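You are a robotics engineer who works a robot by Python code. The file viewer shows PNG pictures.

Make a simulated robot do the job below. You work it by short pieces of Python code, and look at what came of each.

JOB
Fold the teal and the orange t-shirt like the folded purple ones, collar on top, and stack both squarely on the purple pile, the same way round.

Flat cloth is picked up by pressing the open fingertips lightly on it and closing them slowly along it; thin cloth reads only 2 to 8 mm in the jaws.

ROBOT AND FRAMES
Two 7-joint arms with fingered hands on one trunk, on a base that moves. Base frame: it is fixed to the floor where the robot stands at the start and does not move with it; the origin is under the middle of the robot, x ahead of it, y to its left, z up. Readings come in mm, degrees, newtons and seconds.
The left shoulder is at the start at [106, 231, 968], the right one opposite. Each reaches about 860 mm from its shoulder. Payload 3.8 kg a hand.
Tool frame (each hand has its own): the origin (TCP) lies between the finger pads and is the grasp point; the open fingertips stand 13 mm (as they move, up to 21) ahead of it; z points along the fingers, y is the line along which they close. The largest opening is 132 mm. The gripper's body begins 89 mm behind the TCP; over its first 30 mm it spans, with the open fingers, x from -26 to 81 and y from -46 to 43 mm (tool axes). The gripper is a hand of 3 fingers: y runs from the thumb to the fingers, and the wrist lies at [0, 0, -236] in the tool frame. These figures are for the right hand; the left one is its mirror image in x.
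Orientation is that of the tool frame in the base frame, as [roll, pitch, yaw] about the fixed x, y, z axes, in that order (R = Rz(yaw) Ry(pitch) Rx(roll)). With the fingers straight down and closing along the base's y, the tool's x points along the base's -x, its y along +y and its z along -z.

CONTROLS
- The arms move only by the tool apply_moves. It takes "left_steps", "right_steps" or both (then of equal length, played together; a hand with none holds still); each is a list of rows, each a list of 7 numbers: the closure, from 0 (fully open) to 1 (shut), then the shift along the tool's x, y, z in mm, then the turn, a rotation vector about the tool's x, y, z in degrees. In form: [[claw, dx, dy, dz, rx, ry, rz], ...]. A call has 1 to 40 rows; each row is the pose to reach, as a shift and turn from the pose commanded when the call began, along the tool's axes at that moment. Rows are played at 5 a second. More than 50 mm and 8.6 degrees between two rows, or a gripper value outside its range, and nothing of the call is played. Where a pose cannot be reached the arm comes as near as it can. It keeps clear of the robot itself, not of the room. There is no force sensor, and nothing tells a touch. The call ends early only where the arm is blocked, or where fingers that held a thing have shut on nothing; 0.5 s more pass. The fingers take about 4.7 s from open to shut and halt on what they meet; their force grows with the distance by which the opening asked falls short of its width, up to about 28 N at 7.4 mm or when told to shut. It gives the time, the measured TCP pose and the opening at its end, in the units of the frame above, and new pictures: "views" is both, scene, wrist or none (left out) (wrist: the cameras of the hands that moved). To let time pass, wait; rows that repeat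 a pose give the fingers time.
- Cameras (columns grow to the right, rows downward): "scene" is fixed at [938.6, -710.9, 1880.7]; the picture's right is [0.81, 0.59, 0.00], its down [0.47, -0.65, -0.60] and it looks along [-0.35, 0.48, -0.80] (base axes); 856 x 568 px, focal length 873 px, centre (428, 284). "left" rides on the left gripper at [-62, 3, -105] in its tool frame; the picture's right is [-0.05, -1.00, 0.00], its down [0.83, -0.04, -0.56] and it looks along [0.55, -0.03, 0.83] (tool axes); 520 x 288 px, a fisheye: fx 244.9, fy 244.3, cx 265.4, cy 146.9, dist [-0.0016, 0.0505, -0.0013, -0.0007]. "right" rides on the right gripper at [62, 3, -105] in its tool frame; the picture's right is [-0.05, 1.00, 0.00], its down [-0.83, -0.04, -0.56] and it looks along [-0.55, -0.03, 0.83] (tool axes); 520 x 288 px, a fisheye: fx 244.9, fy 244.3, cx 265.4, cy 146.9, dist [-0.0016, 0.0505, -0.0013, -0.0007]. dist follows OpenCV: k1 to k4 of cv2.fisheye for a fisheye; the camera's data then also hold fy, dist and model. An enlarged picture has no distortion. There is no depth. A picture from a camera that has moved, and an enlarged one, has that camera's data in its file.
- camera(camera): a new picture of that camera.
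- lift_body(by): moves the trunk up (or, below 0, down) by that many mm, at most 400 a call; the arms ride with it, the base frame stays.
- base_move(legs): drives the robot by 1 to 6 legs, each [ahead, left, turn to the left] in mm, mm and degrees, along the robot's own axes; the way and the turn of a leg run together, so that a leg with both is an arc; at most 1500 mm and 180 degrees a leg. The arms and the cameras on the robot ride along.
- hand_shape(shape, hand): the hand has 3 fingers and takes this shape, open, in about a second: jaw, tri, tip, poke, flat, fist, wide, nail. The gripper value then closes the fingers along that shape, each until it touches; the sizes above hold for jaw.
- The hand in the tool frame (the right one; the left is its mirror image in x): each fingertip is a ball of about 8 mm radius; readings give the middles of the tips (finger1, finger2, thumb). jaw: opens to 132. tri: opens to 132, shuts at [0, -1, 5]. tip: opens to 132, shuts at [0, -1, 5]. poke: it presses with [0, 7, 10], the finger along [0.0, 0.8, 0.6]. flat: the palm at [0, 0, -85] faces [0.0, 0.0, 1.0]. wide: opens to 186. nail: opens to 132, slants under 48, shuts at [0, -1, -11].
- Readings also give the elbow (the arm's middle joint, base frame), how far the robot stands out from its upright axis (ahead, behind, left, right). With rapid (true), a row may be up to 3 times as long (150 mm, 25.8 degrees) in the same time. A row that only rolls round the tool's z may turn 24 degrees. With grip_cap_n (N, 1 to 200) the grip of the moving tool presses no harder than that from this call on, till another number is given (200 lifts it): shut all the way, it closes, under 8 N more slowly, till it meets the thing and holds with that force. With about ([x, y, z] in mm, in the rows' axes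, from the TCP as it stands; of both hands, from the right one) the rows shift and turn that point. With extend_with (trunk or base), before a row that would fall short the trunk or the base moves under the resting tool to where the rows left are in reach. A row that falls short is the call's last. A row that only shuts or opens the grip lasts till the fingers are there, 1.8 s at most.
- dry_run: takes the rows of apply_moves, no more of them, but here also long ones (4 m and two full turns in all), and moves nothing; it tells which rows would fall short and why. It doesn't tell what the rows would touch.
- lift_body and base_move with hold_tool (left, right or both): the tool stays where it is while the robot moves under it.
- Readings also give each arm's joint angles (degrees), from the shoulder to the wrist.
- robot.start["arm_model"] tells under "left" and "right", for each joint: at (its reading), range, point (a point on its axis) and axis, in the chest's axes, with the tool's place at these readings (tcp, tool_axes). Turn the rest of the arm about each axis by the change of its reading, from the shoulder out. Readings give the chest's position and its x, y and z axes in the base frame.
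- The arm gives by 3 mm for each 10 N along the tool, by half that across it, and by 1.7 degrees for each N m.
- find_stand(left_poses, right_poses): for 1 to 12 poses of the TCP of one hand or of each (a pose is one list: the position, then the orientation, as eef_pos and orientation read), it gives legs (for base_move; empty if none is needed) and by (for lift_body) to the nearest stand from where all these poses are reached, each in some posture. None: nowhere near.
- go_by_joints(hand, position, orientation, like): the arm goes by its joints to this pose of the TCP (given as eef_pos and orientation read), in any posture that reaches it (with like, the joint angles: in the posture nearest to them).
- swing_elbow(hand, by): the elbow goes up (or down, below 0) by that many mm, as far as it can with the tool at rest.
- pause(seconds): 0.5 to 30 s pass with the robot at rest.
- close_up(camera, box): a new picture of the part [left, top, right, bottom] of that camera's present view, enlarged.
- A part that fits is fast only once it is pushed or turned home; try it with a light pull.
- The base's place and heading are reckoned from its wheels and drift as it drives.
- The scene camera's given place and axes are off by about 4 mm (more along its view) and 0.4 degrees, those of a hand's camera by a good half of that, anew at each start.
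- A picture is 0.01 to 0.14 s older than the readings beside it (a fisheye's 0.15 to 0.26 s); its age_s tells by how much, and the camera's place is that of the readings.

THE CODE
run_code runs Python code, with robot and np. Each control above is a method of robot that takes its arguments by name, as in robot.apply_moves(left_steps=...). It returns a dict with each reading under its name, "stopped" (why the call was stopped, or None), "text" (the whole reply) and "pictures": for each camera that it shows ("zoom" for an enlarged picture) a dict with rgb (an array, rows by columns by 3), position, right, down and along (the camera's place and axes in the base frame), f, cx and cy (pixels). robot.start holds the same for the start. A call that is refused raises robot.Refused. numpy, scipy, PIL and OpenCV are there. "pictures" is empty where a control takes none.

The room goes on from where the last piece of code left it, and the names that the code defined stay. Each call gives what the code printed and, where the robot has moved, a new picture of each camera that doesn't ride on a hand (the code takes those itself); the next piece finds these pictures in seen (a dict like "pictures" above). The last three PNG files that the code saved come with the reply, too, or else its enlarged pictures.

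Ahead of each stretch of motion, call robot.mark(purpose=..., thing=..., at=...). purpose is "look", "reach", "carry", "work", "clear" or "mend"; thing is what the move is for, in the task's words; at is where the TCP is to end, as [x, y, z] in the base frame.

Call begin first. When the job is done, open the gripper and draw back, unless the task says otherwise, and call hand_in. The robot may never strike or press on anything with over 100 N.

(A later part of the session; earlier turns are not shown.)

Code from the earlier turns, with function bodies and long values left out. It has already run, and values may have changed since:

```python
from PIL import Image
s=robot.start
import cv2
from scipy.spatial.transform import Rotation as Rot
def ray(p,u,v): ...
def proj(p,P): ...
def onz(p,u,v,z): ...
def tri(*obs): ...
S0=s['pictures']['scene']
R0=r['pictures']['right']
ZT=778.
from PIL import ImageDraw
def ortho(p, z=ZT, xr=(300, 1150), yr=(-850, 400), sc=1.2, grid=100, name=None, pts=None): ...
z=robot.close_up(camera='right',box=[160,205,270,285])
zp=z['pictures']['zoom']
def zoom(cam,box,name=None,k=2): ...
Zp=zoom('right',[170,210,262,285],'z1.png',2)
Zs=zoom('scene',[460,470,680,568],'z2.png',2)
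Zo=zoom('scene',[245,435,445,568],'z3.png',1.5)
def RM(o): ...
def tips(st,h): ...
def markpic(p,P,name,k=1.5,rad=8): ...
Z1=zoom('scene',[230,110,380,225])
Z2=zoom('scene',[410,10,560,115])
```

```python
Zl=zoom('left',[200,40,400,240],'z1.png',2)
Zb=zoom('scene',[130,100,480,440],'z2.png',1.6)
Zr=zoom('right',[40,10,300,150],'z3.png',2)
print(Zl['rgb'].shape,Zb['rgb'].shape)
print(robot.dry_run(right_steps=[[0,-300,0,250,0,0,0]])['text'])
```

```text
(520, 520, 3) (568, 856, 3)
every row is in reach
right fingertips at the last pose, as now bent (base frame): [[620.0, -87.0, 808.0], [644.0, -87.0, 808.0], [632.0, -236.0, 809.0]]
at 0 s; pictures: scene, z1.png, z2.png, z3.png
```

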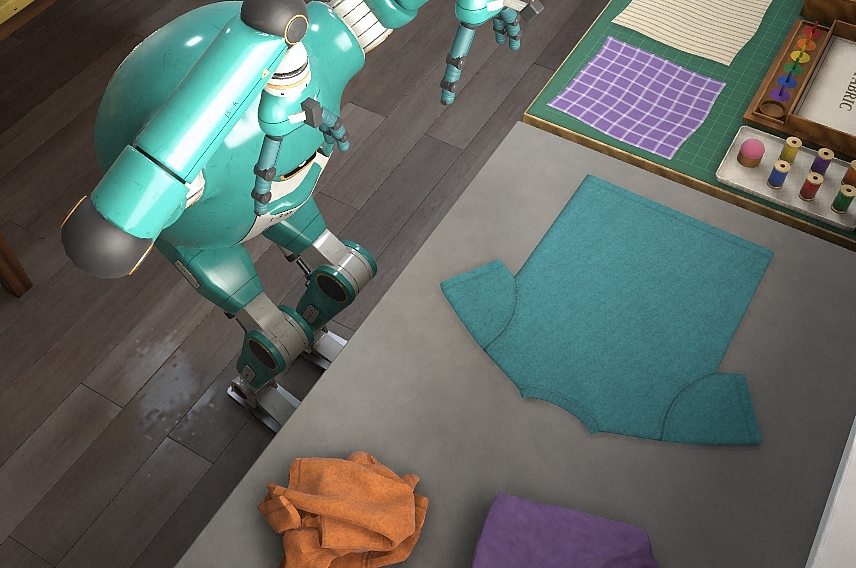

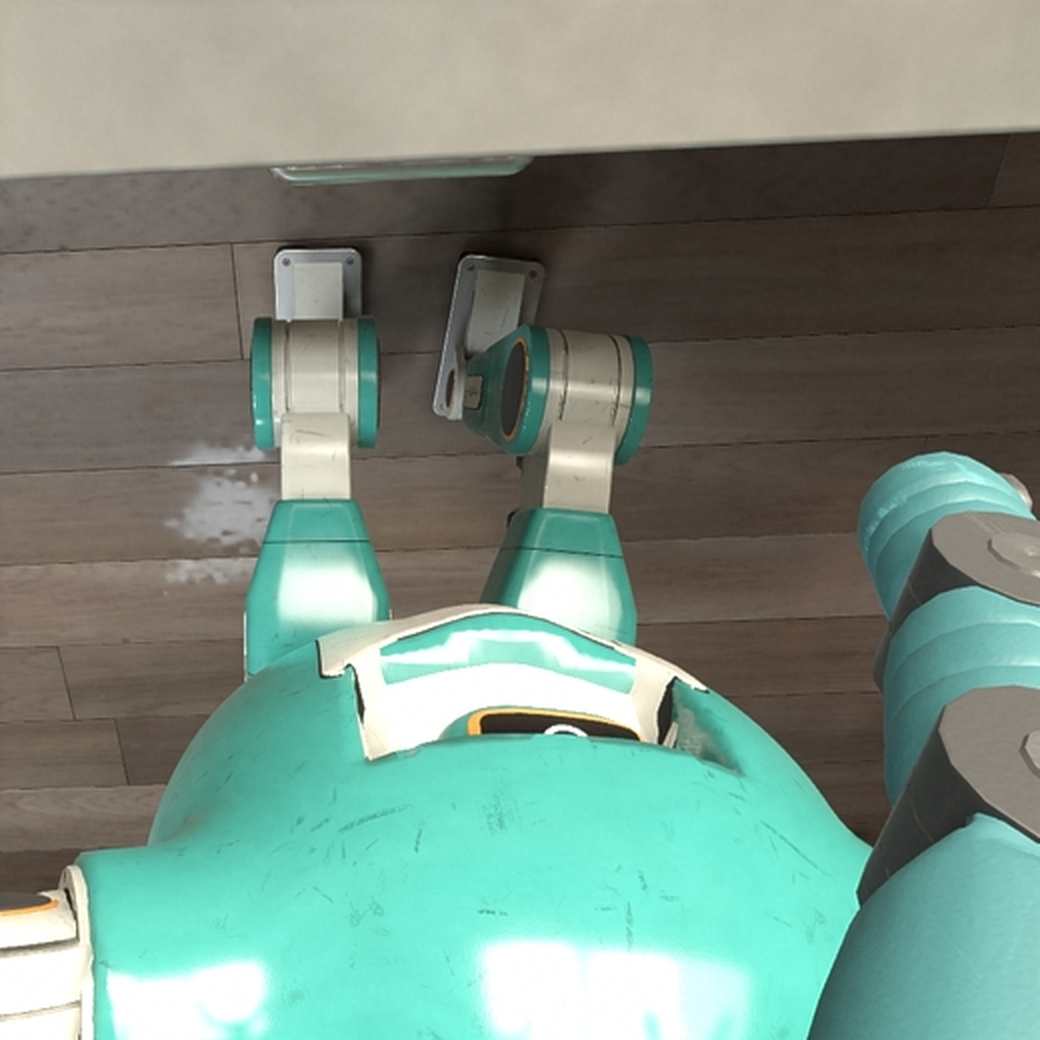

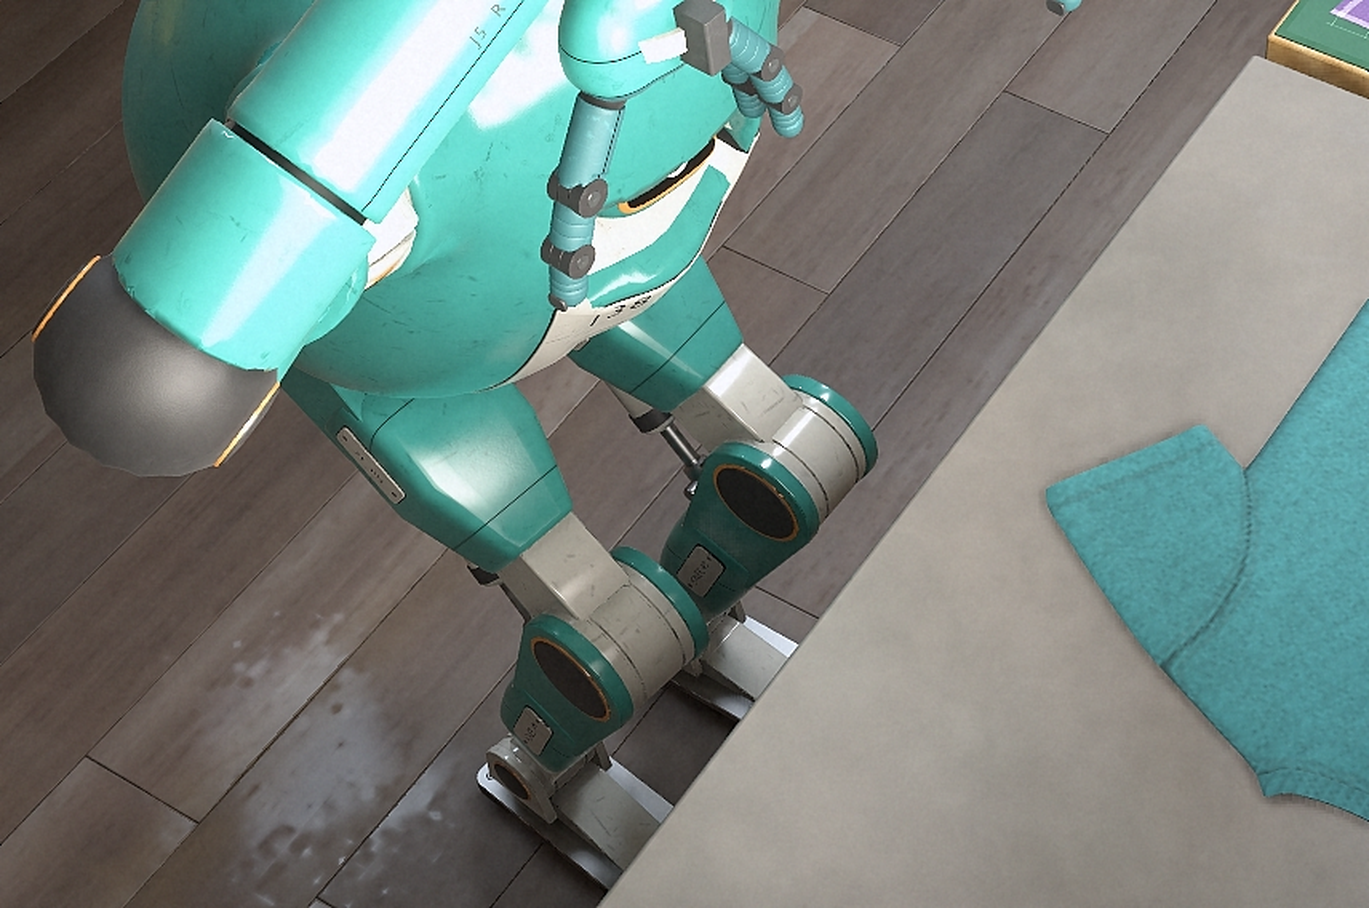

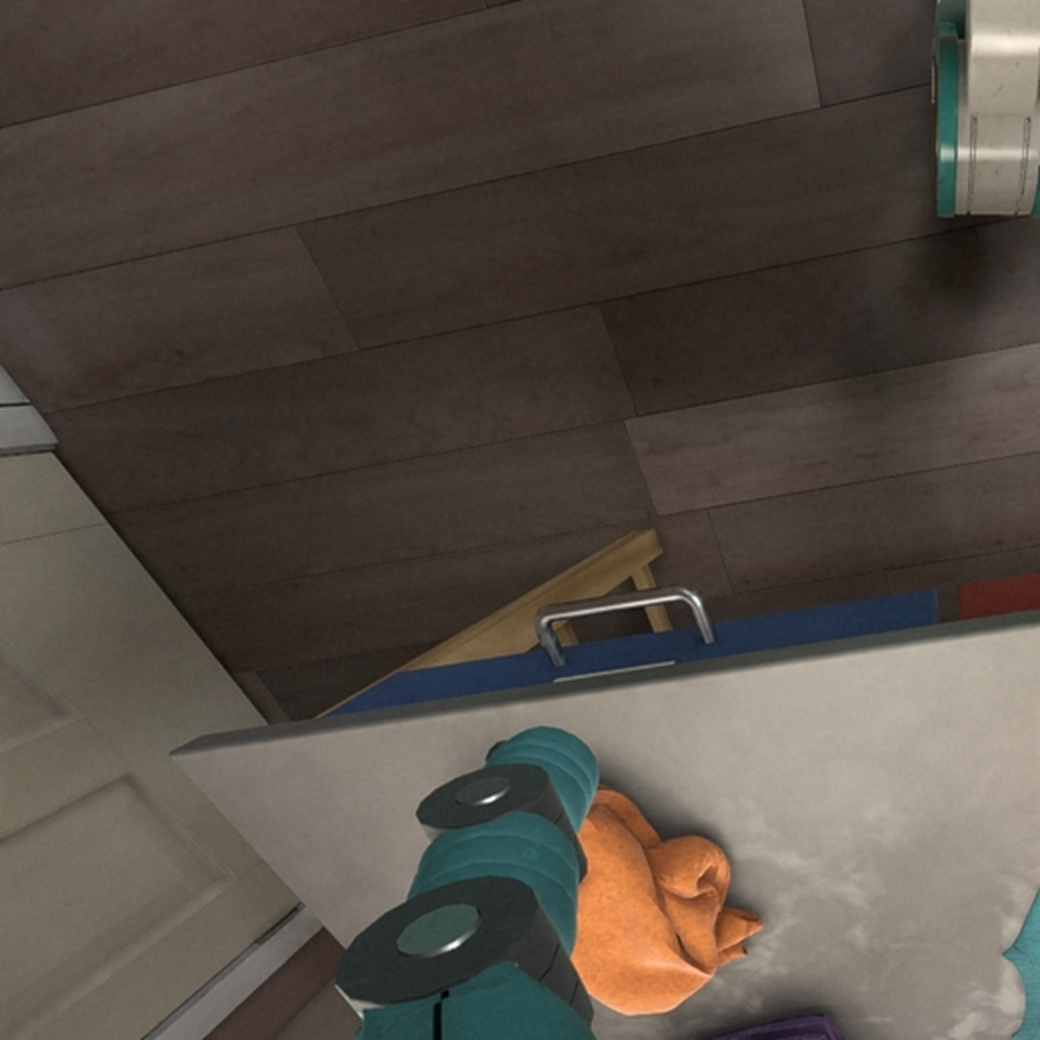

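```python
print('visor',tri((Zl,565/2,724/2),(Zb,676/1.6,172/1.6)), 'visor end',tri((Zl,648/2,742/2),(Zb,620/1.6,207/1.6)))
print('thigh corner',tri((Zl,607/2,514/2),(Zb,522/1.6,556/1.6)))
print('handle',tri((Zl,292/2,181/2),(R0,810/2,95/2)),tri((Zl,520/2,170/2),(R0,714/2,99/2)))
print('toe',onz(Zl,160,124,15).round(),'knee',onz(Zl,160,160,400).round(),onz(Zl,160,160,350).round())
# belly silhouette ray
o,d=ray(Zl,245,303)
for z in (900,850,800,750,700): print('belly sil',(o+d*(z-o[2])/d[2]).round())
for b in [(0,0,0)]:
    print(onz(S0,520,120.5,ZT),onz(S0,175,567,ZT))
AM=s['arm_model']
def chestT(st):
    return np.array(st['chest position'],float),np.array(st['chest axes'],float).T
def fk(h,q,full=False):
    m=AM[h];R=np.eye(3);t=np.zeros(3);pts=[];ax=[]
    for i in range(7):
        p=np.array(m['point'][i]);a=np.array(m['axis'][i]);a=a/np.linalg.norm(a)
        pts.append(R@p+t);ax.append(R@a)
        Ri=Rot.from_rotvec(a*np.radians(q[i]-m['at'][i])).as_matrix()
        t=t+R@(p-Ri@p);R=R@Ri
    P=R@np.array(m['tcp'])+t;RR=R@np.array(m['tool_axes']).T
    return (P,RR,np.array(pts),np.array(ax)) if full else (P,RR)
c,C=chestT(s)
for h in('left','right'):
    P,RR=fk(h,s[h+'_joint angles']);print(c+C@P,(C@RR).round(2))
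```

```text
visor (array([168.4, -13.4, 843.8]), [2.1, 2.1]) visor end (array([157.5, -53.8, 840.8]), [1.5, 1.5])
thigh corner (array([  69. , -133.4,  488.8]), [0.4, 0.4])
handle (array([354.5, 120.9, 701.2]), [6.6, 6.6]) (array([365.2,  17.1, 694.3]), [4.6, 4.6])
toe [113.  89.  15.] knee [179.  94. 400.] [160.  92. 350.]
belly sil [274.  42. 900.]
belly sil [238.  30. 850.]
belly sil [202.  19. 800.]
belly sil [166.   7. 750.]
belly sil [130.  -5. 700.]
[365.00703458 353.35077006 778.        ] [ 457.70390024 -599.05982819  778.        ]
[ 425.6393071   108.75890138 1093.07384593] [[-1.   -0.   -0.  ]
 [-0.    1.   -0.01]
 [ 0.   -0.01 -1.  ]]
[ 332.24582323 -161.95255399 1063.45881019] [[-1. -0. -0.]
 [-0.  1.  0.]
 [ 0.  0. -1.]]
at 0 s; pictures: none, as the robot has not moved
```

```python
ST=dict(s)
CMD={h:(np.array(s[h+'_eef_pos'],float),RM(s[h+'_orientation'])) for h in('left','right')}
CL={'left':0.,'right':0.}
def upd(r,sync=False):
    for k,v in r.items():
        if k not in('pictures',): ST[k]=v
    if sync:
        for h in('left','right'): CMD[h]=(np.array(ST[h+'_eef_pos'],float),RM(ST[h+'_orientation']))
    return r
def brief():
    for h in('left','right'):
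        print(h,ST[h+'_eef_pos'],'err',(np.array(ST[h+'_eef_pos'])-CMD[h][0]).round(1),'ori',ST[h+'_orientation'],'open',ST[h+'_opening'],'q',ST[h+'_joint angles'],'tips',ST[h+'_fingertips'])
    print('t',ST['clock'],'stopped',ST['stopped'],'base',ST['robot x, y, heading'],'chest',ST['chest position'],ST['chest axes'][0])
robot.mark(purpose='reach',thing='teal t-shirt',at=[490,10,900])
r=upd(robot.lift_body(by=120),True);print(r['text'])
```

```text
clock: 2.6
left_eef_pos: [426.1, 109.3, 1212.7]
left_orientation: [-179.5, 0.1, -179.7]
left_opening: 131.9
left_shape: jaw
left_fingertips: [[-11.7, 74.6, 4.7], [12.0, 73.7, 5.0], [0.4, -74.8, 3.6]]
left_joint angles: [160.1, 58.2, -81.6, 79.9, -49.5, 115.1, -24.1]
left_elbow: [298.1, 338.9, 1303.0]
right_eef_pos: [332.5, -162.4, 1183.3]
right_orientation: [-179.7, 0.0, -179.9]
right_opening: 131.9
right_shape: jaw
right_fingertips: [[13.0, 74.3, 4.7], [-11.3, 72.7, 5.6], [0.0, -75.2, 3.8]]
right_joint angles: [155.3, 72.9, -68.5, 105.3, 138.1, -115.4, -9.1]
right_elbow: [273.0, -415.0, 1273.1]
trunk travel left (down, up): [-365.0, 117.0]
robot x, y, heading: [-0.5, 2.1, 0.3]
stands out: [510.0, 280.0, 410.0, 490.0]
chest position: [43.7, 0.1, 1062.9]
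chest axes: [[0.884, 0.0, -0.4675], [0.0, 1.0, 0.0], [0.4675, 0.0, 0.884]]
at 3 s; pictures: scene
```

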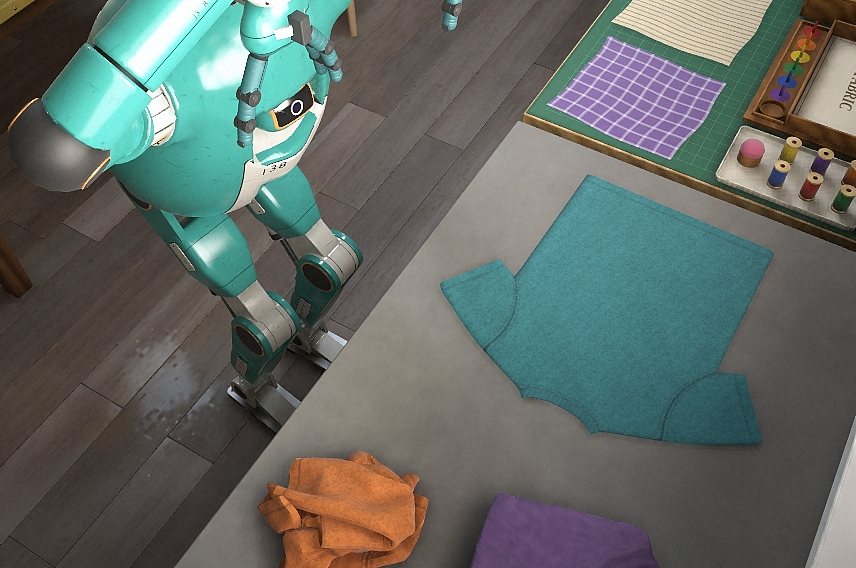

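```python
from scipy.optimize import least_squares
def Rz(a): return Rot.from_euler('z',a,degrees=True).as_matrix()
def rv(v,a): v=np.array(v,float); return Rot.from_rotvec(v/np.linalg.norm(v)*np.radians(a)).as_matrix()
def down(ay):
    # tool straight down, tool y (thumb->fingers) at azimuth ay
    y=np.array([np.cos(np.radians(ay)),np.sin(np.radians(ay)),0]);z=np.array([0,0,-1.]);return np.stack([np.cross(y,z),y,z],1)
def lean(R,az,t):
    # make the fingers point toward azimuth az by t degrees
    d=np.array([np.cos(np.radians(az)),np.sin(np.radians(az)),0]);return rv(np.cross([0,0,-1.],d),t)@R
CH0=(np.array([43.7+0.5,0,1062.9]),np.array([[0.884,0,-0.4675],[0,1,0],[0.4675,0,0.884]]).T)
def chest_at(x,y,hd): return np.array([x,y,0])+Rz(hd)@CH0[0],Rz(hd)@CH0[1]
def ik(h,P,R,ch,q0):
    c,C=ch;Pc=C.T@(np.array(P)-c);Rc=C.T@R
    rg=np.array(AM[h]['range']);q0=np.clip(np.array(q0,float),rg[:,0]+1,rg[:,1]-1);mid=rg.mean(1);half=(rg[:,1]-rg[:,0])/2
    def f(q):
        p,r=fk(h,q);return np.r_[p-Pc,Rot.from_matrix(r@Rc.T).as_rotvec()*300,0.01*(q-q0),0.6*((q-mid)/half)**3]
    o=least_squares(f,q0,bounds=(rg[:,0],rg[:,1]),max_nfev=40)
    return o.x,np.linalg.norm(o.fun[:6])
def chk(h,poses,ch,q0=None,show=True):
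    q=ST[h+'_joint angles'] if q0 is None else q0
    for P,R in poses:
        q,e=ik(h,P,R,ch,q);pts=fk(h,q,True)[2]
        if show: print(h,np.round(P),'e %.1f'%e,q.round(),'elb',(ch[0]+ch[1]@pts[3]).round())
    return q
ch=chest_at(190,120,5)
chk('right',[((490,0,900),down(160)),((490,10,790),down(160)),((630,20,900),down(160)),((770,30,800),lean(down(180),185,20))],ch)
chk('left',[((540,290,900),down(185)),((540,290,790),down(185)),((690,300,800),lean(down(185),185,25))],ch)
ch=chest_at(280,130,15)
chk('right',[((940,50,790),down(220)),((800,30,900),down(200)),((680,20,800),lean(down(185),5,25))],ch)
chk('left',[((860,315,790),down(185)),((720,305,800),lean(down(185),5,25))],ch)
R1=robot.camera(camera='right')['pictures']['right'];L1=robot.camera(camera='left')['pictures']['left']
Zr1=zoom('right',[150,110,400,288],'z1.png',2);Zl1=zoom('left',[100,0,420,200],'z2.png',2)
Zt=zoom('scene',[420,150,800,460],'z3.png',2)
```

```text
right [490   0 900] e 14.0 [  91.   54.  -34.  144.  106. -115.  -46.] elb [ 586. -248. 1007.]
right [490  10 790] e 14.5 [  72.   49.  -44.  144.   78. -115.  -55.] elb [ 545. -254.  907.]
right [630  20 900] e 0.0 [  99.   61.  -49.  120.   95. -105.  -73.] elb [ 584. -264. 1054.]
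right [770  30 800] e 0.0 [ 105.   41.  -67.   59.   96. -104. -133.] elb [ 619. -152. 1030.]
left [540 290 900] e 0.0 [135.  73. -92. 135. -73.  77.  87.] elb [ 470.  574. 1196.]
left [540 290 790] e 0.0 [119.  67. -96. 135. -93.  70.  93.] elb [ 502.  569. 1128.]
left [690 300 800] e 0.0 [114.  48. -89.  73. -64.  94.  47.] elb [ 559.  487. 1079.]
right [940  50 790] e 0.0 [ 110.   61.  -86.   75.   97.  -78. -167.] elb [ 739. -164. 1083.]
right [800  30 900] e 0.0 [ 119.   81.  -81.  113.  103.  -86. -126.] elb [ 690. -248. 1148.]
right [680  20 800] e 50.9 [  61.   57.  -34.  144.   52. -115.  -93.] elb [ 660. -241.  905.]
left [860 315 790] e 0.0 [ 123.   33. -100.   64.  -72.   73.   43.] elb [ 617.  470. 1104.]
left [720 305 800] e 0.0 [ 122.   53.  -98.  127. -119.   70.   99.] elb [ 565.  569. 1125.]
at 3 s; pictures: z1.png, z2.png, z3.png
```

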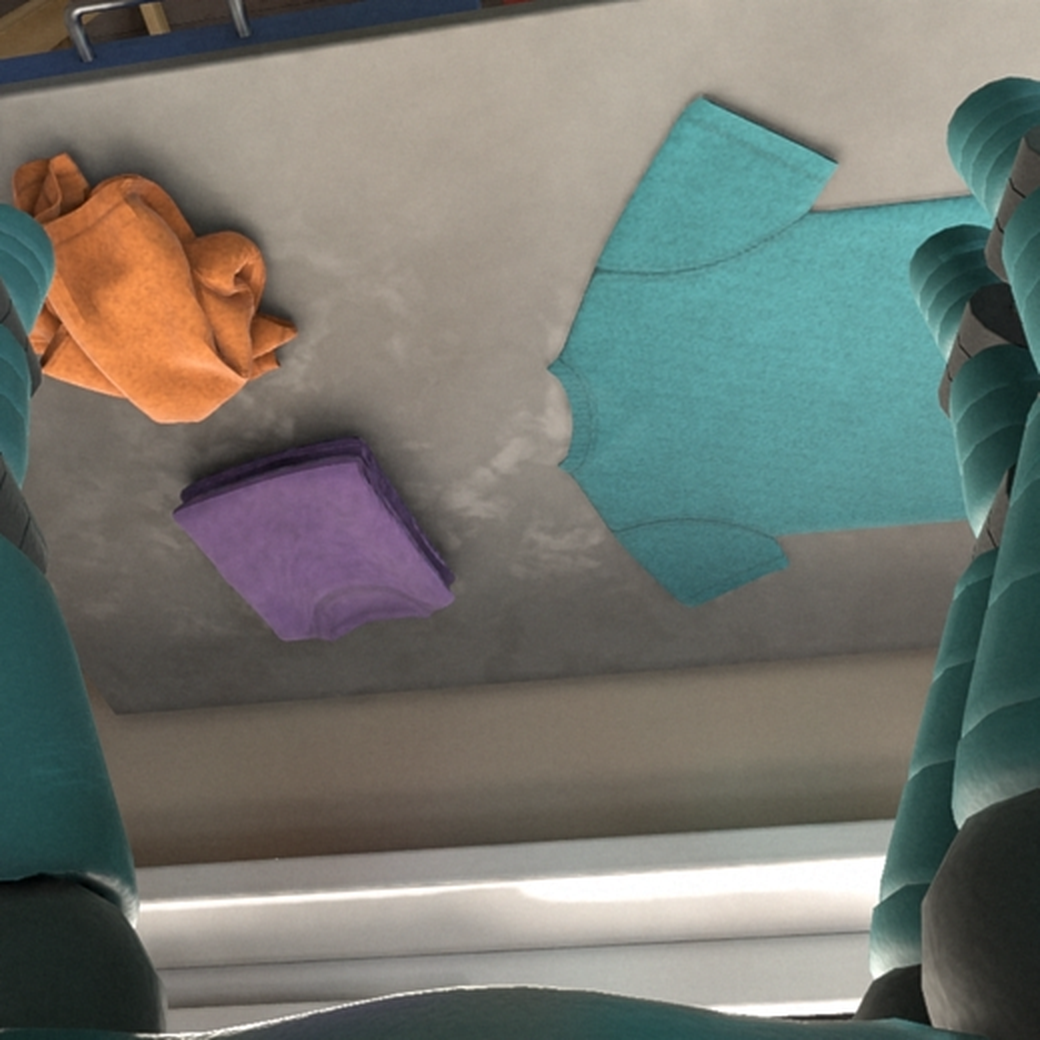

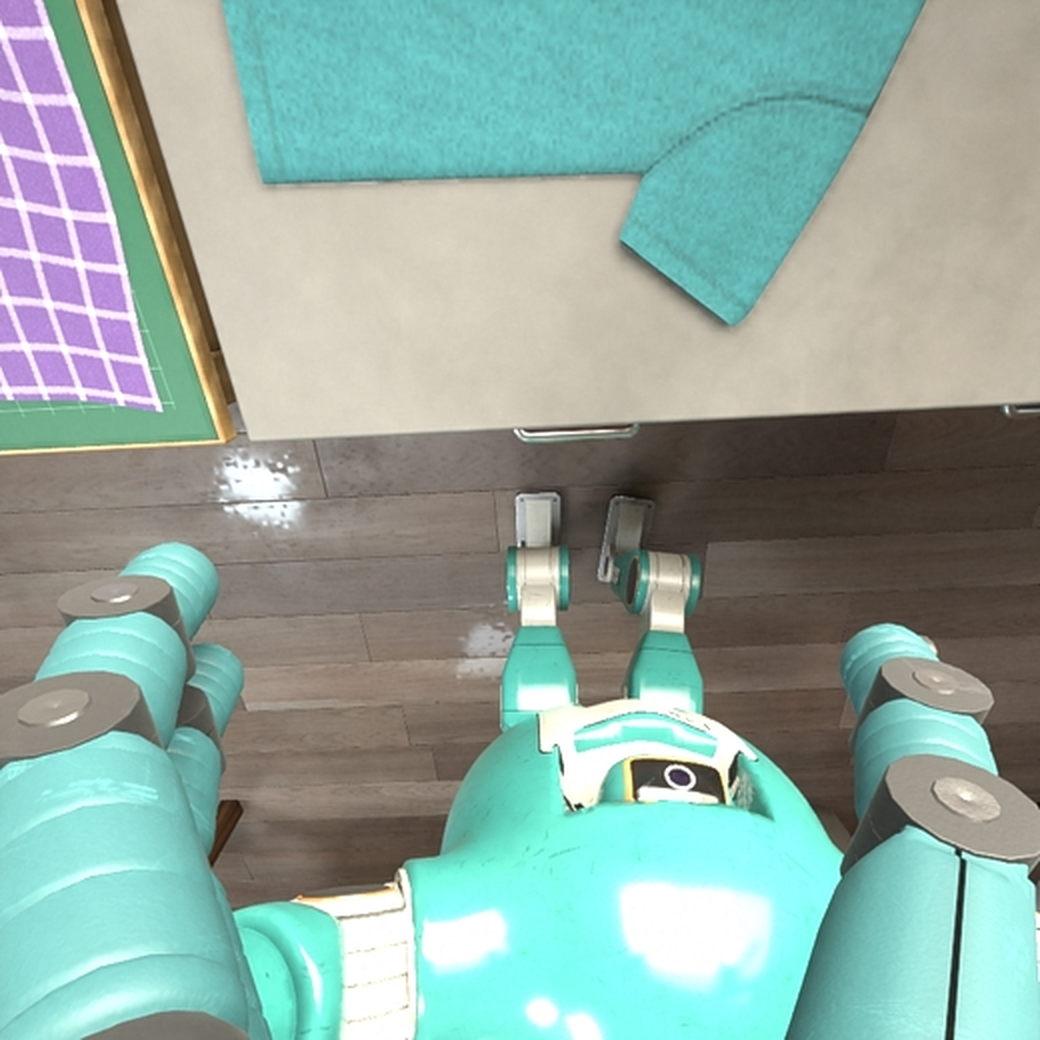

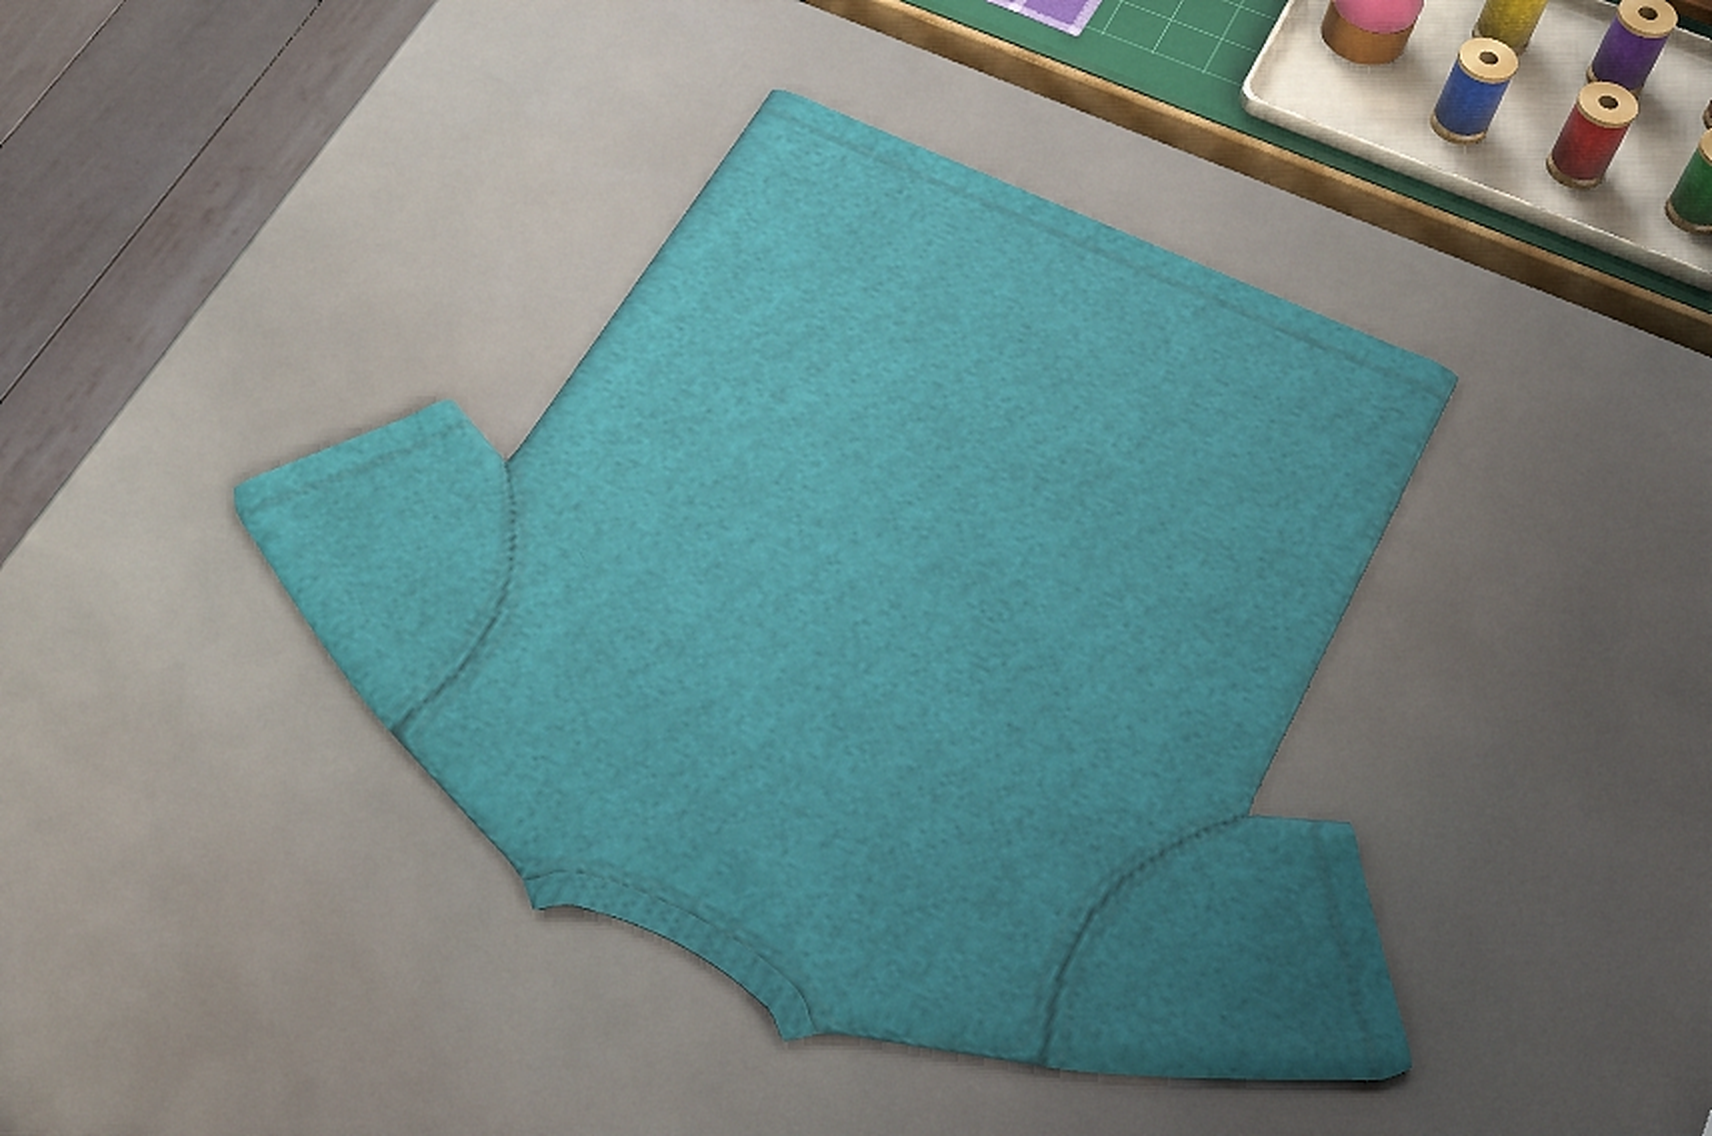

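```python
obs={'nst':dict(s=(234,492),l=(732,326),r=(702,95)),'nsl':dict(s=(452,400),l=(620,241),r=(838,163)),
'nap':dict(s=(507,460),l=(643,175),r=(812,211)),'nsh':dict(s=(395,735),l=(868,112),r=(596,270)),
'nh':dict(s=(775,90),l=(264,183)),'nc':dict(s=(535,909),r=(549,368)),'fc':dict(s=(785,1041),r=(560,465)),
'fsh':dict(s=(1043,1066),r=(613,533)),'fst':dict(s=(1408,1074),r=(692,606)),'fsl':dict(s=(1352,824),r=(790,567)),
'fap':dict(s=(1250,816)),'fh':dict(s=(1458,376))}
cams=dict(s=Zt,l=Zl1,r=Zr1)
for k,o in obs.items():
    if len(o)>1: print(k,tri(*[(cams[c],u/2,v/2) for c,(u,v) in o.items()]),[ (c,onz(cams[c],u/2,v/2,781)[:2].round()) for c,(u,v) in o.items()])
def adj(p,d):
    q=dict(p);R=Rot.from_rotvec(np.radians(d[3:])).as_matrix()
    q['position']=np.array(p['position'])+d[:3]
    for k in('right','down','along'): q[k]=R@np.array(p[k])
    return q
def f(x):
    cs={c:adj(cams[c],x[6*i:6*i+6]) for i,c in enumerate('slr')};res=[]
    for k,o in obs.items():
        P=np.array([onz(cs[c],u/2,v/2,x[18]) for c,(u,v) in o.items()]);res+=list(((P-P.mean(0))[:,:2]/1.2).ravel())
    res+=list(x[0:3]/[3,3,5])+list(x[3:6]/.25)+list(x[6:9]/3)+list(x[9:12]/.4)+list(x[12:15]/3)+list(x[15:18]/.4)
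    # left finger tips seen in the scene camera
    for P,(u,v) in zip(tips(s,'left'),[(885,283),(773,235),(338,716)]): pass
    return np.array(res)
o=least_squares(f,np.r_[np.zeros(18),780]);print(o.x.round(2),np.abs(o.fun).max())
DS=o.x[:6]
for k,ob in obs.items(): print(k,onz(adj(Zt,DS),ob['s'][0]/2,ob['s'][1]/2,o.x[18]).round(1))
```

```text
nst (array([467. , -33. , 781.7]), [5.1, 5.0, 9.1]) [('s', array([468., -39.])), ('l', array([469., -38.])), ('r', array([466., -24.]))]
nsl (array([515.3,  60. , 787.4]), [4.8, 4.4, 8.5]) [('s', array([515.,  59.])), ('l', array([516.,  55.])), ('r', array([517.,  72.]))]
nap (array([551.9,  49.2, 784.9]), [5.6, 4.9, 9.7]) [('s', array([553.,  45.])), ('l', array([554.,  44.])), ('r', array([553.,  61.]))]
nsh (array([592.9, -94.7, 782.9]), [5.2, 3.5, 7.9]) [('s', array([ 593., -100.])), ('l', array([594., -99.])), ('r', array([595., -87.]))]
nh (array([534.8, 303.5, 782.2]), [1.2, 1.2]) [('s', array([535., 306.])), ('l', array([534., 303.]))]
nc (array([ 682.9, -125.5,  777.9]), [6.2, 6.2]) [('s', array([ 682., -134.])), ('r', array([ 684., -120.]))]
fc (array([ 790.5, -116.3,  777.3]), [6.8, 6.8]) [('s', array([ 789., -125.])), ('r', array([ 792., -111.]))]
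fsh (array([874.9, -68.3, 781.1]), [7.6, 7.6]) [('s', array([873., -77.])), ('r', array([881., -61.]))]
fst (array([987.5,  13.5, 779.1]), [8.8, 8.8]) [('s', array([986.,   2.])), ('r', array([993.,  22.]))]
fsl (array([924. ,  97.5, 785.8]), [7.7, 7.7]) [('s', array([923.,  92.])), ('r', array([937., 108.]))]
[-3.4000e-01  7.6000e-01  7.8000e-01 -2.0000e-02  3.0000e-02  5.0000e-02
 -1.3400e+00  1.8100e+00  1.8800e+00  1.6000e-01  1.9000e-01 -2.1000e-01
  1.6800e+00 -2.5600e+00 -2.1600e+00 -8.6000e-01  3.7000e-01 -2.4000e-01
  7.7931e+02] 2.1436464939394226
nst [465.4 -37.1 779.3]
nsl [513.   60.5 779.3]
nap [550.5  47.  779.3]
nsh [590.5 -98.2 779.3]
nh [532.5 307.7 779.3]
nc [ 679.9 -132.3  779.3]
fc [ 787.5 -124.   779.3]
fsh [871.5 -75.2 779.3]
fst [984.3   3.7 779.3]
fsl [921.4  93.4 779.3]
fap [887.   72.7 779.3]
fh [863.3 335.1 779.3]
at 3 s; pictures: none, as the robot has not moved
```

```python
from scipy.spatial.transform import Slerp
from scipy.interpolate import PchipInterpolator, CubicSpline
def rows_for(h,traj):
    P0,R0_=CMD[h];out=[]
    for P,R,c in traj:
        d=R0_.T@(np.array(P,float)-P0);w=np.degrees(Rot.from_matrix(R0_.T@R).as_rotvec())
        out.append([float(np.clip(c,0,1))]+[float(x) for x in d]+[float(x) for x in w])
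    return out
def stepmax(h,traj):
    P,R=CMD[h];a=b=0
    for p,r,c in traj:
        a=max(a,np.linalg.norm(np.array(p)-P));b=max(b,np.degrees(Rot.from_matrix(R.T@r).magnitude()));P,R=np.array(p),r
    return round(a,1),round(b,1)
def path(h,keys,n,ease=True,start=None):
    # keys: (t in 0..1, P, R, closure); smooth path from the commanded pose
    P0,R0_,c0=start if start is not None else (CMD[h][0],CMD[h][1],CL[h])
    T=[0]+[k[0] for k in keys];P=np.array([P0]+[k[1] for k in keys],float)
    Rs=Rot.from_matrix([R0_]+[k[2] for k in keys]);cs=[c0]+[k[3] for k in keys]
    t=np.arange(1,n+1)/n
    te=0.55*t+0.45*(3*t**2-2*t**3) if ease else t
    te=np.clip(te,0,1)
    PP=PchipInterpolator(T,P)(te);RR=Slerp(T,Rs)(te).as_matrix();cc=np.interp(t,T,cs)
    return [(PP[i],RR[i],cc[i]) for i in range(n)]
def pad(a,n): return list(a)+[a[-1]]*(n-len(a))
def dry(left=None,right=None):
    kw={}
    if left: kw['left_steps']=rows_for('left',left);print('L',stepmax('left',left))
    if right: kw['right_steps']=rows_for('right',right);print('R',stepmax('right',right))
    print(robot.dry_run(**kw)['text'])
def go(left=None,right=None,quiet=False,**kw):
    n=max(len(left or []),len(right or []));tr={}
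    if left: tr['left']=pad(left,n)
    if right: tr['right']=pad(right,n)
    for h in tr: kw[h+'_steps']=rows_for(h,tr[h])
    r=upd(robot.apply_moves(**kw))
    for h in tr: CMD[h]=(np.array(tr[h][-1][0],float),tr[h][-1][1]);CL[h]=tr[h][-1][2]
    if r['stopped']: print('STOPPED',r['text'])
    if not quiet: brief()
    return r
def cl(op): return 1-op/132.
ch=chest_at(160,115,5)
q=chk('right',[((500,-30,950),down(30)),((500,10,800),down(-26)),((630,15,880),down(5)),((765,25,800),lean(down(35),215,20))],ch)
q=chk('left',[((550,280,950),down(150)),((550,285,800),down(185)),((675,295,800),lean(down(185),185,25))],ch)
robot.mark(purpose='reach',thing='teal t-shirt',at=[500,8,800])
r=upd(robot.base_move(legs=[[165,107,4.7]]),True);print(r['text'])
```

```text
right [500 -30 950] e 0.0 [134.  83. -79. 140. 117. -86.  61.] elb [ 477. -328. 1195.]
right [500  10 800] e 0.0 [114.  67. -88. 142.  86. -76. 131.] elb [ 547. -276. 1109.]
right [630  15 880] e 0.0 [119.  67. -81. 115. 101. -85.  74.] elb [ 544. -271. 1137.]
right [765  25 800] e 0.0 [ 115.   34.  -88.   48.  103. -100.    8.] elb [ 595. -106. 1067.]
left [550 280 950] e 0.0 [139.  71. -90. 123. -66.  83.  44.] elb [ 442.  558. 1211.]
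left [550 285 800] e 0.0 [120.  66. -95. 127. -89.  71.  86.] elb [ 476.  558. 1132.]
left [675 295 800] e 0.0 [114.  46. -90.  67. -63.  95.  44.] elb [ 534.  469. 1079.]
clock: 4.5
left_eef_pos: [576.4, 260.8, 1212.5]
left_orientation: [-179.4, 0.1, -174.7]
left_opening: 131.9
left_shape: jaw
left_fingertips: [[-11.7, 74.6, 4.7], [12.0, 73.7, 5.0], [0.4, -74.8, 3.6]]
left_joint angles: [160.1, 58.2, -81.6, 79.9, -49.5, 115.1, -24.1]
left_elbow: [427.9, 478.3, 1302.8]
right_eef_pos: [506.9, -17.7, 1183.6]
right_orientation: [-179.7, 0.0, -174.9]
right_opening: 131.9
right_shape: jaw
right_fingertips: [[13.0, 74.3, 4.7], [-11.3, 72.7, 5.6], [0.0, -75.2, 3.8]]
right_joint angles: [155.4, 72.9, -68.5, 105.3, 138.1, -115.4, -9.1]
right_elbow: [468.0, -275.0, 1273.0]
trunk travel left (down, up): [-364.0, 118.0]
robot x, y, heading: [159.3, 116.6, 5.0]
stands out: [510.0, 280.0, 410.0, 490.0]
chest position: [205.1, 118.8, 1062.6]
chest axes: [[0.8804, 0.0764, -0.4681], [-0.0867, 0.9962, -0.0004], [0.4663, 0.0409, 0.8837]]
at 5 s; pictures: scene
```

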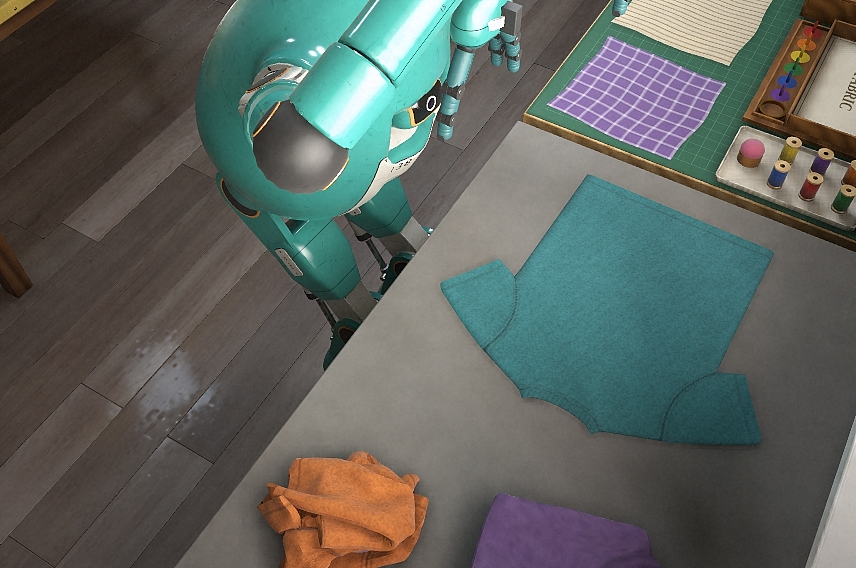

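```python
def cam(c): return robot.camera(camera=c)['pictures'][c]
def side(*Is,name='o.png'):
    W=sum(i.width for i in Is);H=max(i.height for i in Is);O=Image.new('RGB',(W,H));x=0
    for i in Is: O.paste(i,(x,0));x+=i.width
    O.save(name)
TP={k:onz(adj(Zt,DS),ob['s'][0]/2,ob['s'][1]/2,781) for k,ob in obs.items()}
side(*[ortho(cam(c),781,(380,1020),(-180,380),1.3,pts=list(TP.values())) for c in('left','right')])
def dv(a): return np.array([np.cos(np.radians(a)),np.sin(np.radians(a)),0.])
Zu=np.array([0,0,1.])
def at(p,z): return np.array([p[0],p[1],z],float)
cuff=(TP['nst']*0.55+TP['nsl']*0.45)
gR=cuff+dv(-26)*14; gL=TP['nh']+dv(-86)*27+dv(4)*14
print(gR,gL)
tR=path('right',[(1,at(gR,825),down(-26),cl(42))],20)
tL=path('left',[(1,at(gL,825),down(184),cl(42))],20)
dry(tL,tR)
```

```text
[ 5.00085387e+02 -4.00997200e-01  7.81000000e+02] [549.01914813 280.18058219 781.        ]
L (np.float64(23.8), np.float64(5.4))
R (np.float64(22.0), np.float64(7.4))
every row is in reach
left fingertips at the last pose, as now bent (base frame): [[474.0, 287.0, 820.0], [475.0, 263.0, 820.0], [623.0, 285.0, 821.0]]
right fingertips at the last pose, as now bent (base frame): [[571.0, -22.0, 820.0], [561.0, -44.0, 820.0], [432.0, 32.0, 821.0]]
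at 5 s; pictures: scene, o.png
```

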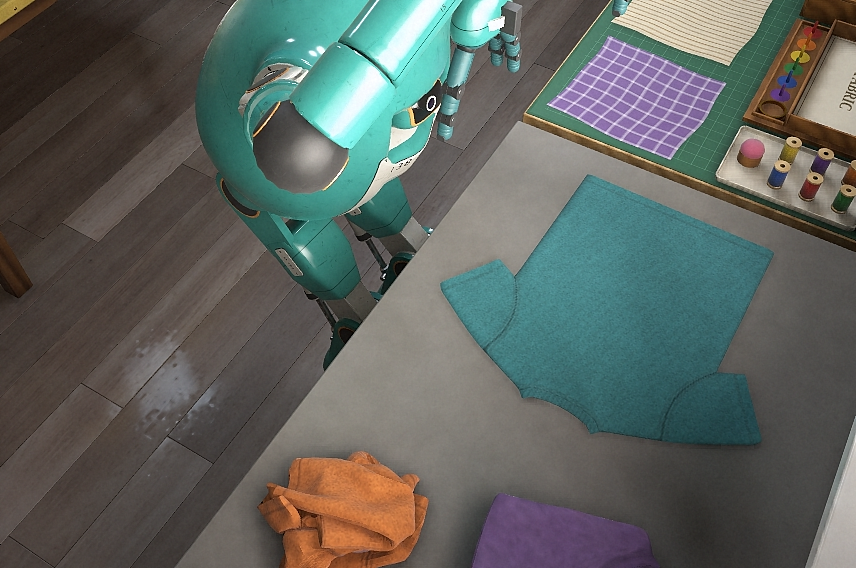

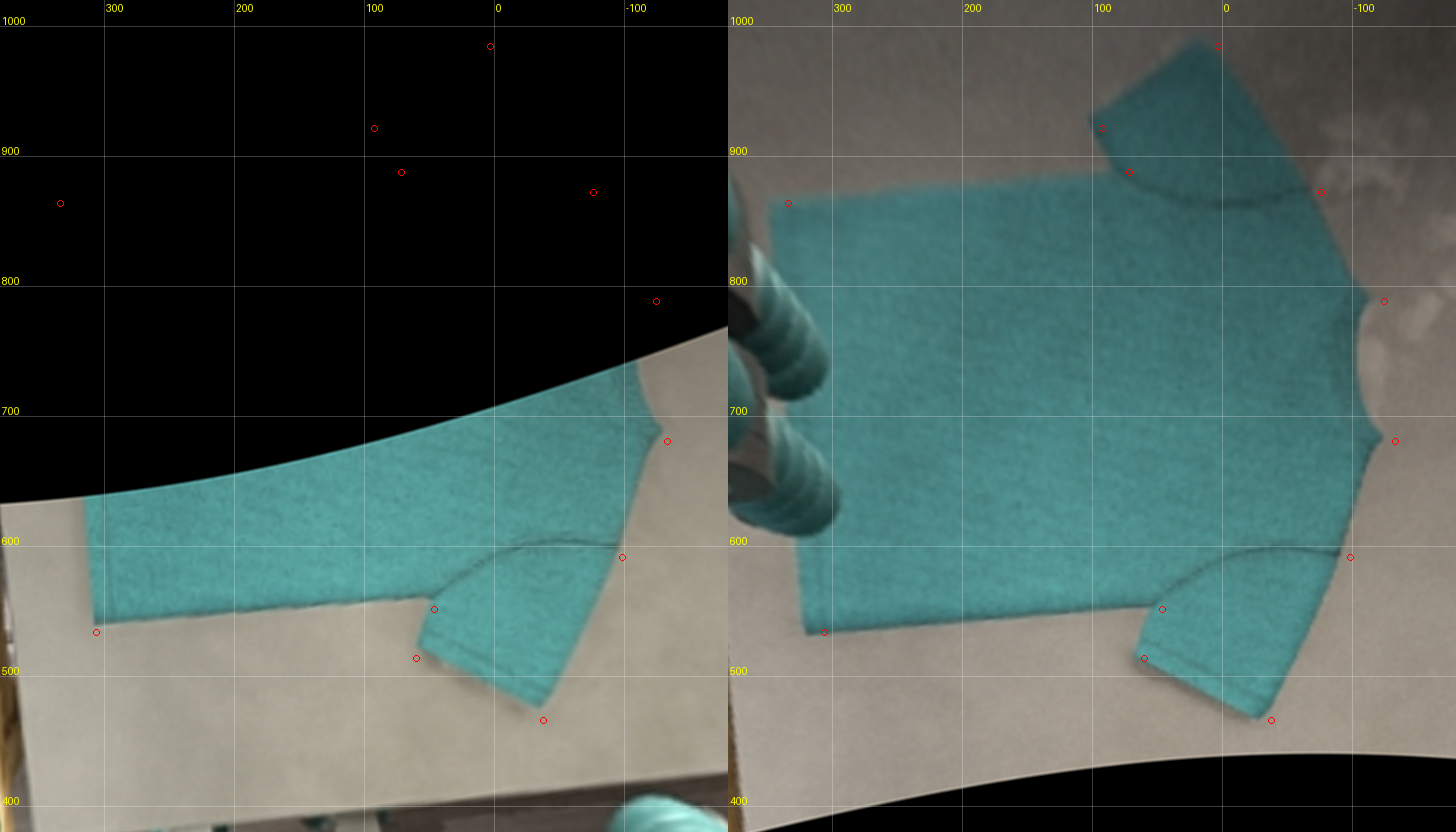

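```python
gR=gR+[3,3,0];gL=gL+[6,1,0]
tR=path('right',[(1,at(gR,820),down(-26),cl(42))],20)
tL=path('left',[(1,at(gL,820),down(184),cl(42))],20)
robot.mark(purpose='reach',thing='teal t-shirt (near hem corner and sleeve)',at=list(at(gR,797)))
go(tL,tR)
def wrists(name='w.png',k=1.6):
    global WL,WR
    WL=cam('left');WR=cam('right')
    side(*[Image.fromarray(p['rgb']).resize((int(520*k),int(288*k)),Image.LANCZOS) for p in(WL,WR)],name=name)
wrists()
def local(p,c,z,r=90,sc=4,pts=None): return ortho(p,z,(c[0]-r,c[0]+r),(c[1]-r,c[1]+r),sc,grid=20,pts=pts)
side(local(WL,gL,781,pts=tips(ST,'left')),local(WR,gR,781,pts=tips(ST,'right')))
Za=zoom('scene',[380,60,680,340]);markpic(Za,np.r_[tips(ST,'left'),tips(ST,'right')],'z1.png',1.8)
```

```text
left [554.1, 281.1, 820.1] err [-0.9 -0.1  0.1] ori [180.0, 0.0, -85.8] open 39.1 q [137.3, 64.2, -111.9, 126.6, -80.9, 61.3, 82.5] tips [[-11.9, 25.5, 5.2], [12.1, 26.2, 5.1], [0.1, -26.8, 3.7]]
right [502.7, 2.2, 820.0] err [-0.4 -0.4  0. ] ori [-180.0, -0.2, 63.9] open 39.9 q [132.5, 68.9, -105.0, 142.3, 91.7, -65.5, 128.7] tips [[12.1, 28.3, 5.6], [-12.2, 27.8, 6.1], [-0.1, -29.6, 4.0]]
t 9.0 stopped None base [159.6, 116.8, 5.0] chest [205.0, 118.2, 1061.8] [0.88, 0.0766, -0.4688]
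at 9 s; pictures: scene, w.png, o.png, z1.png
```

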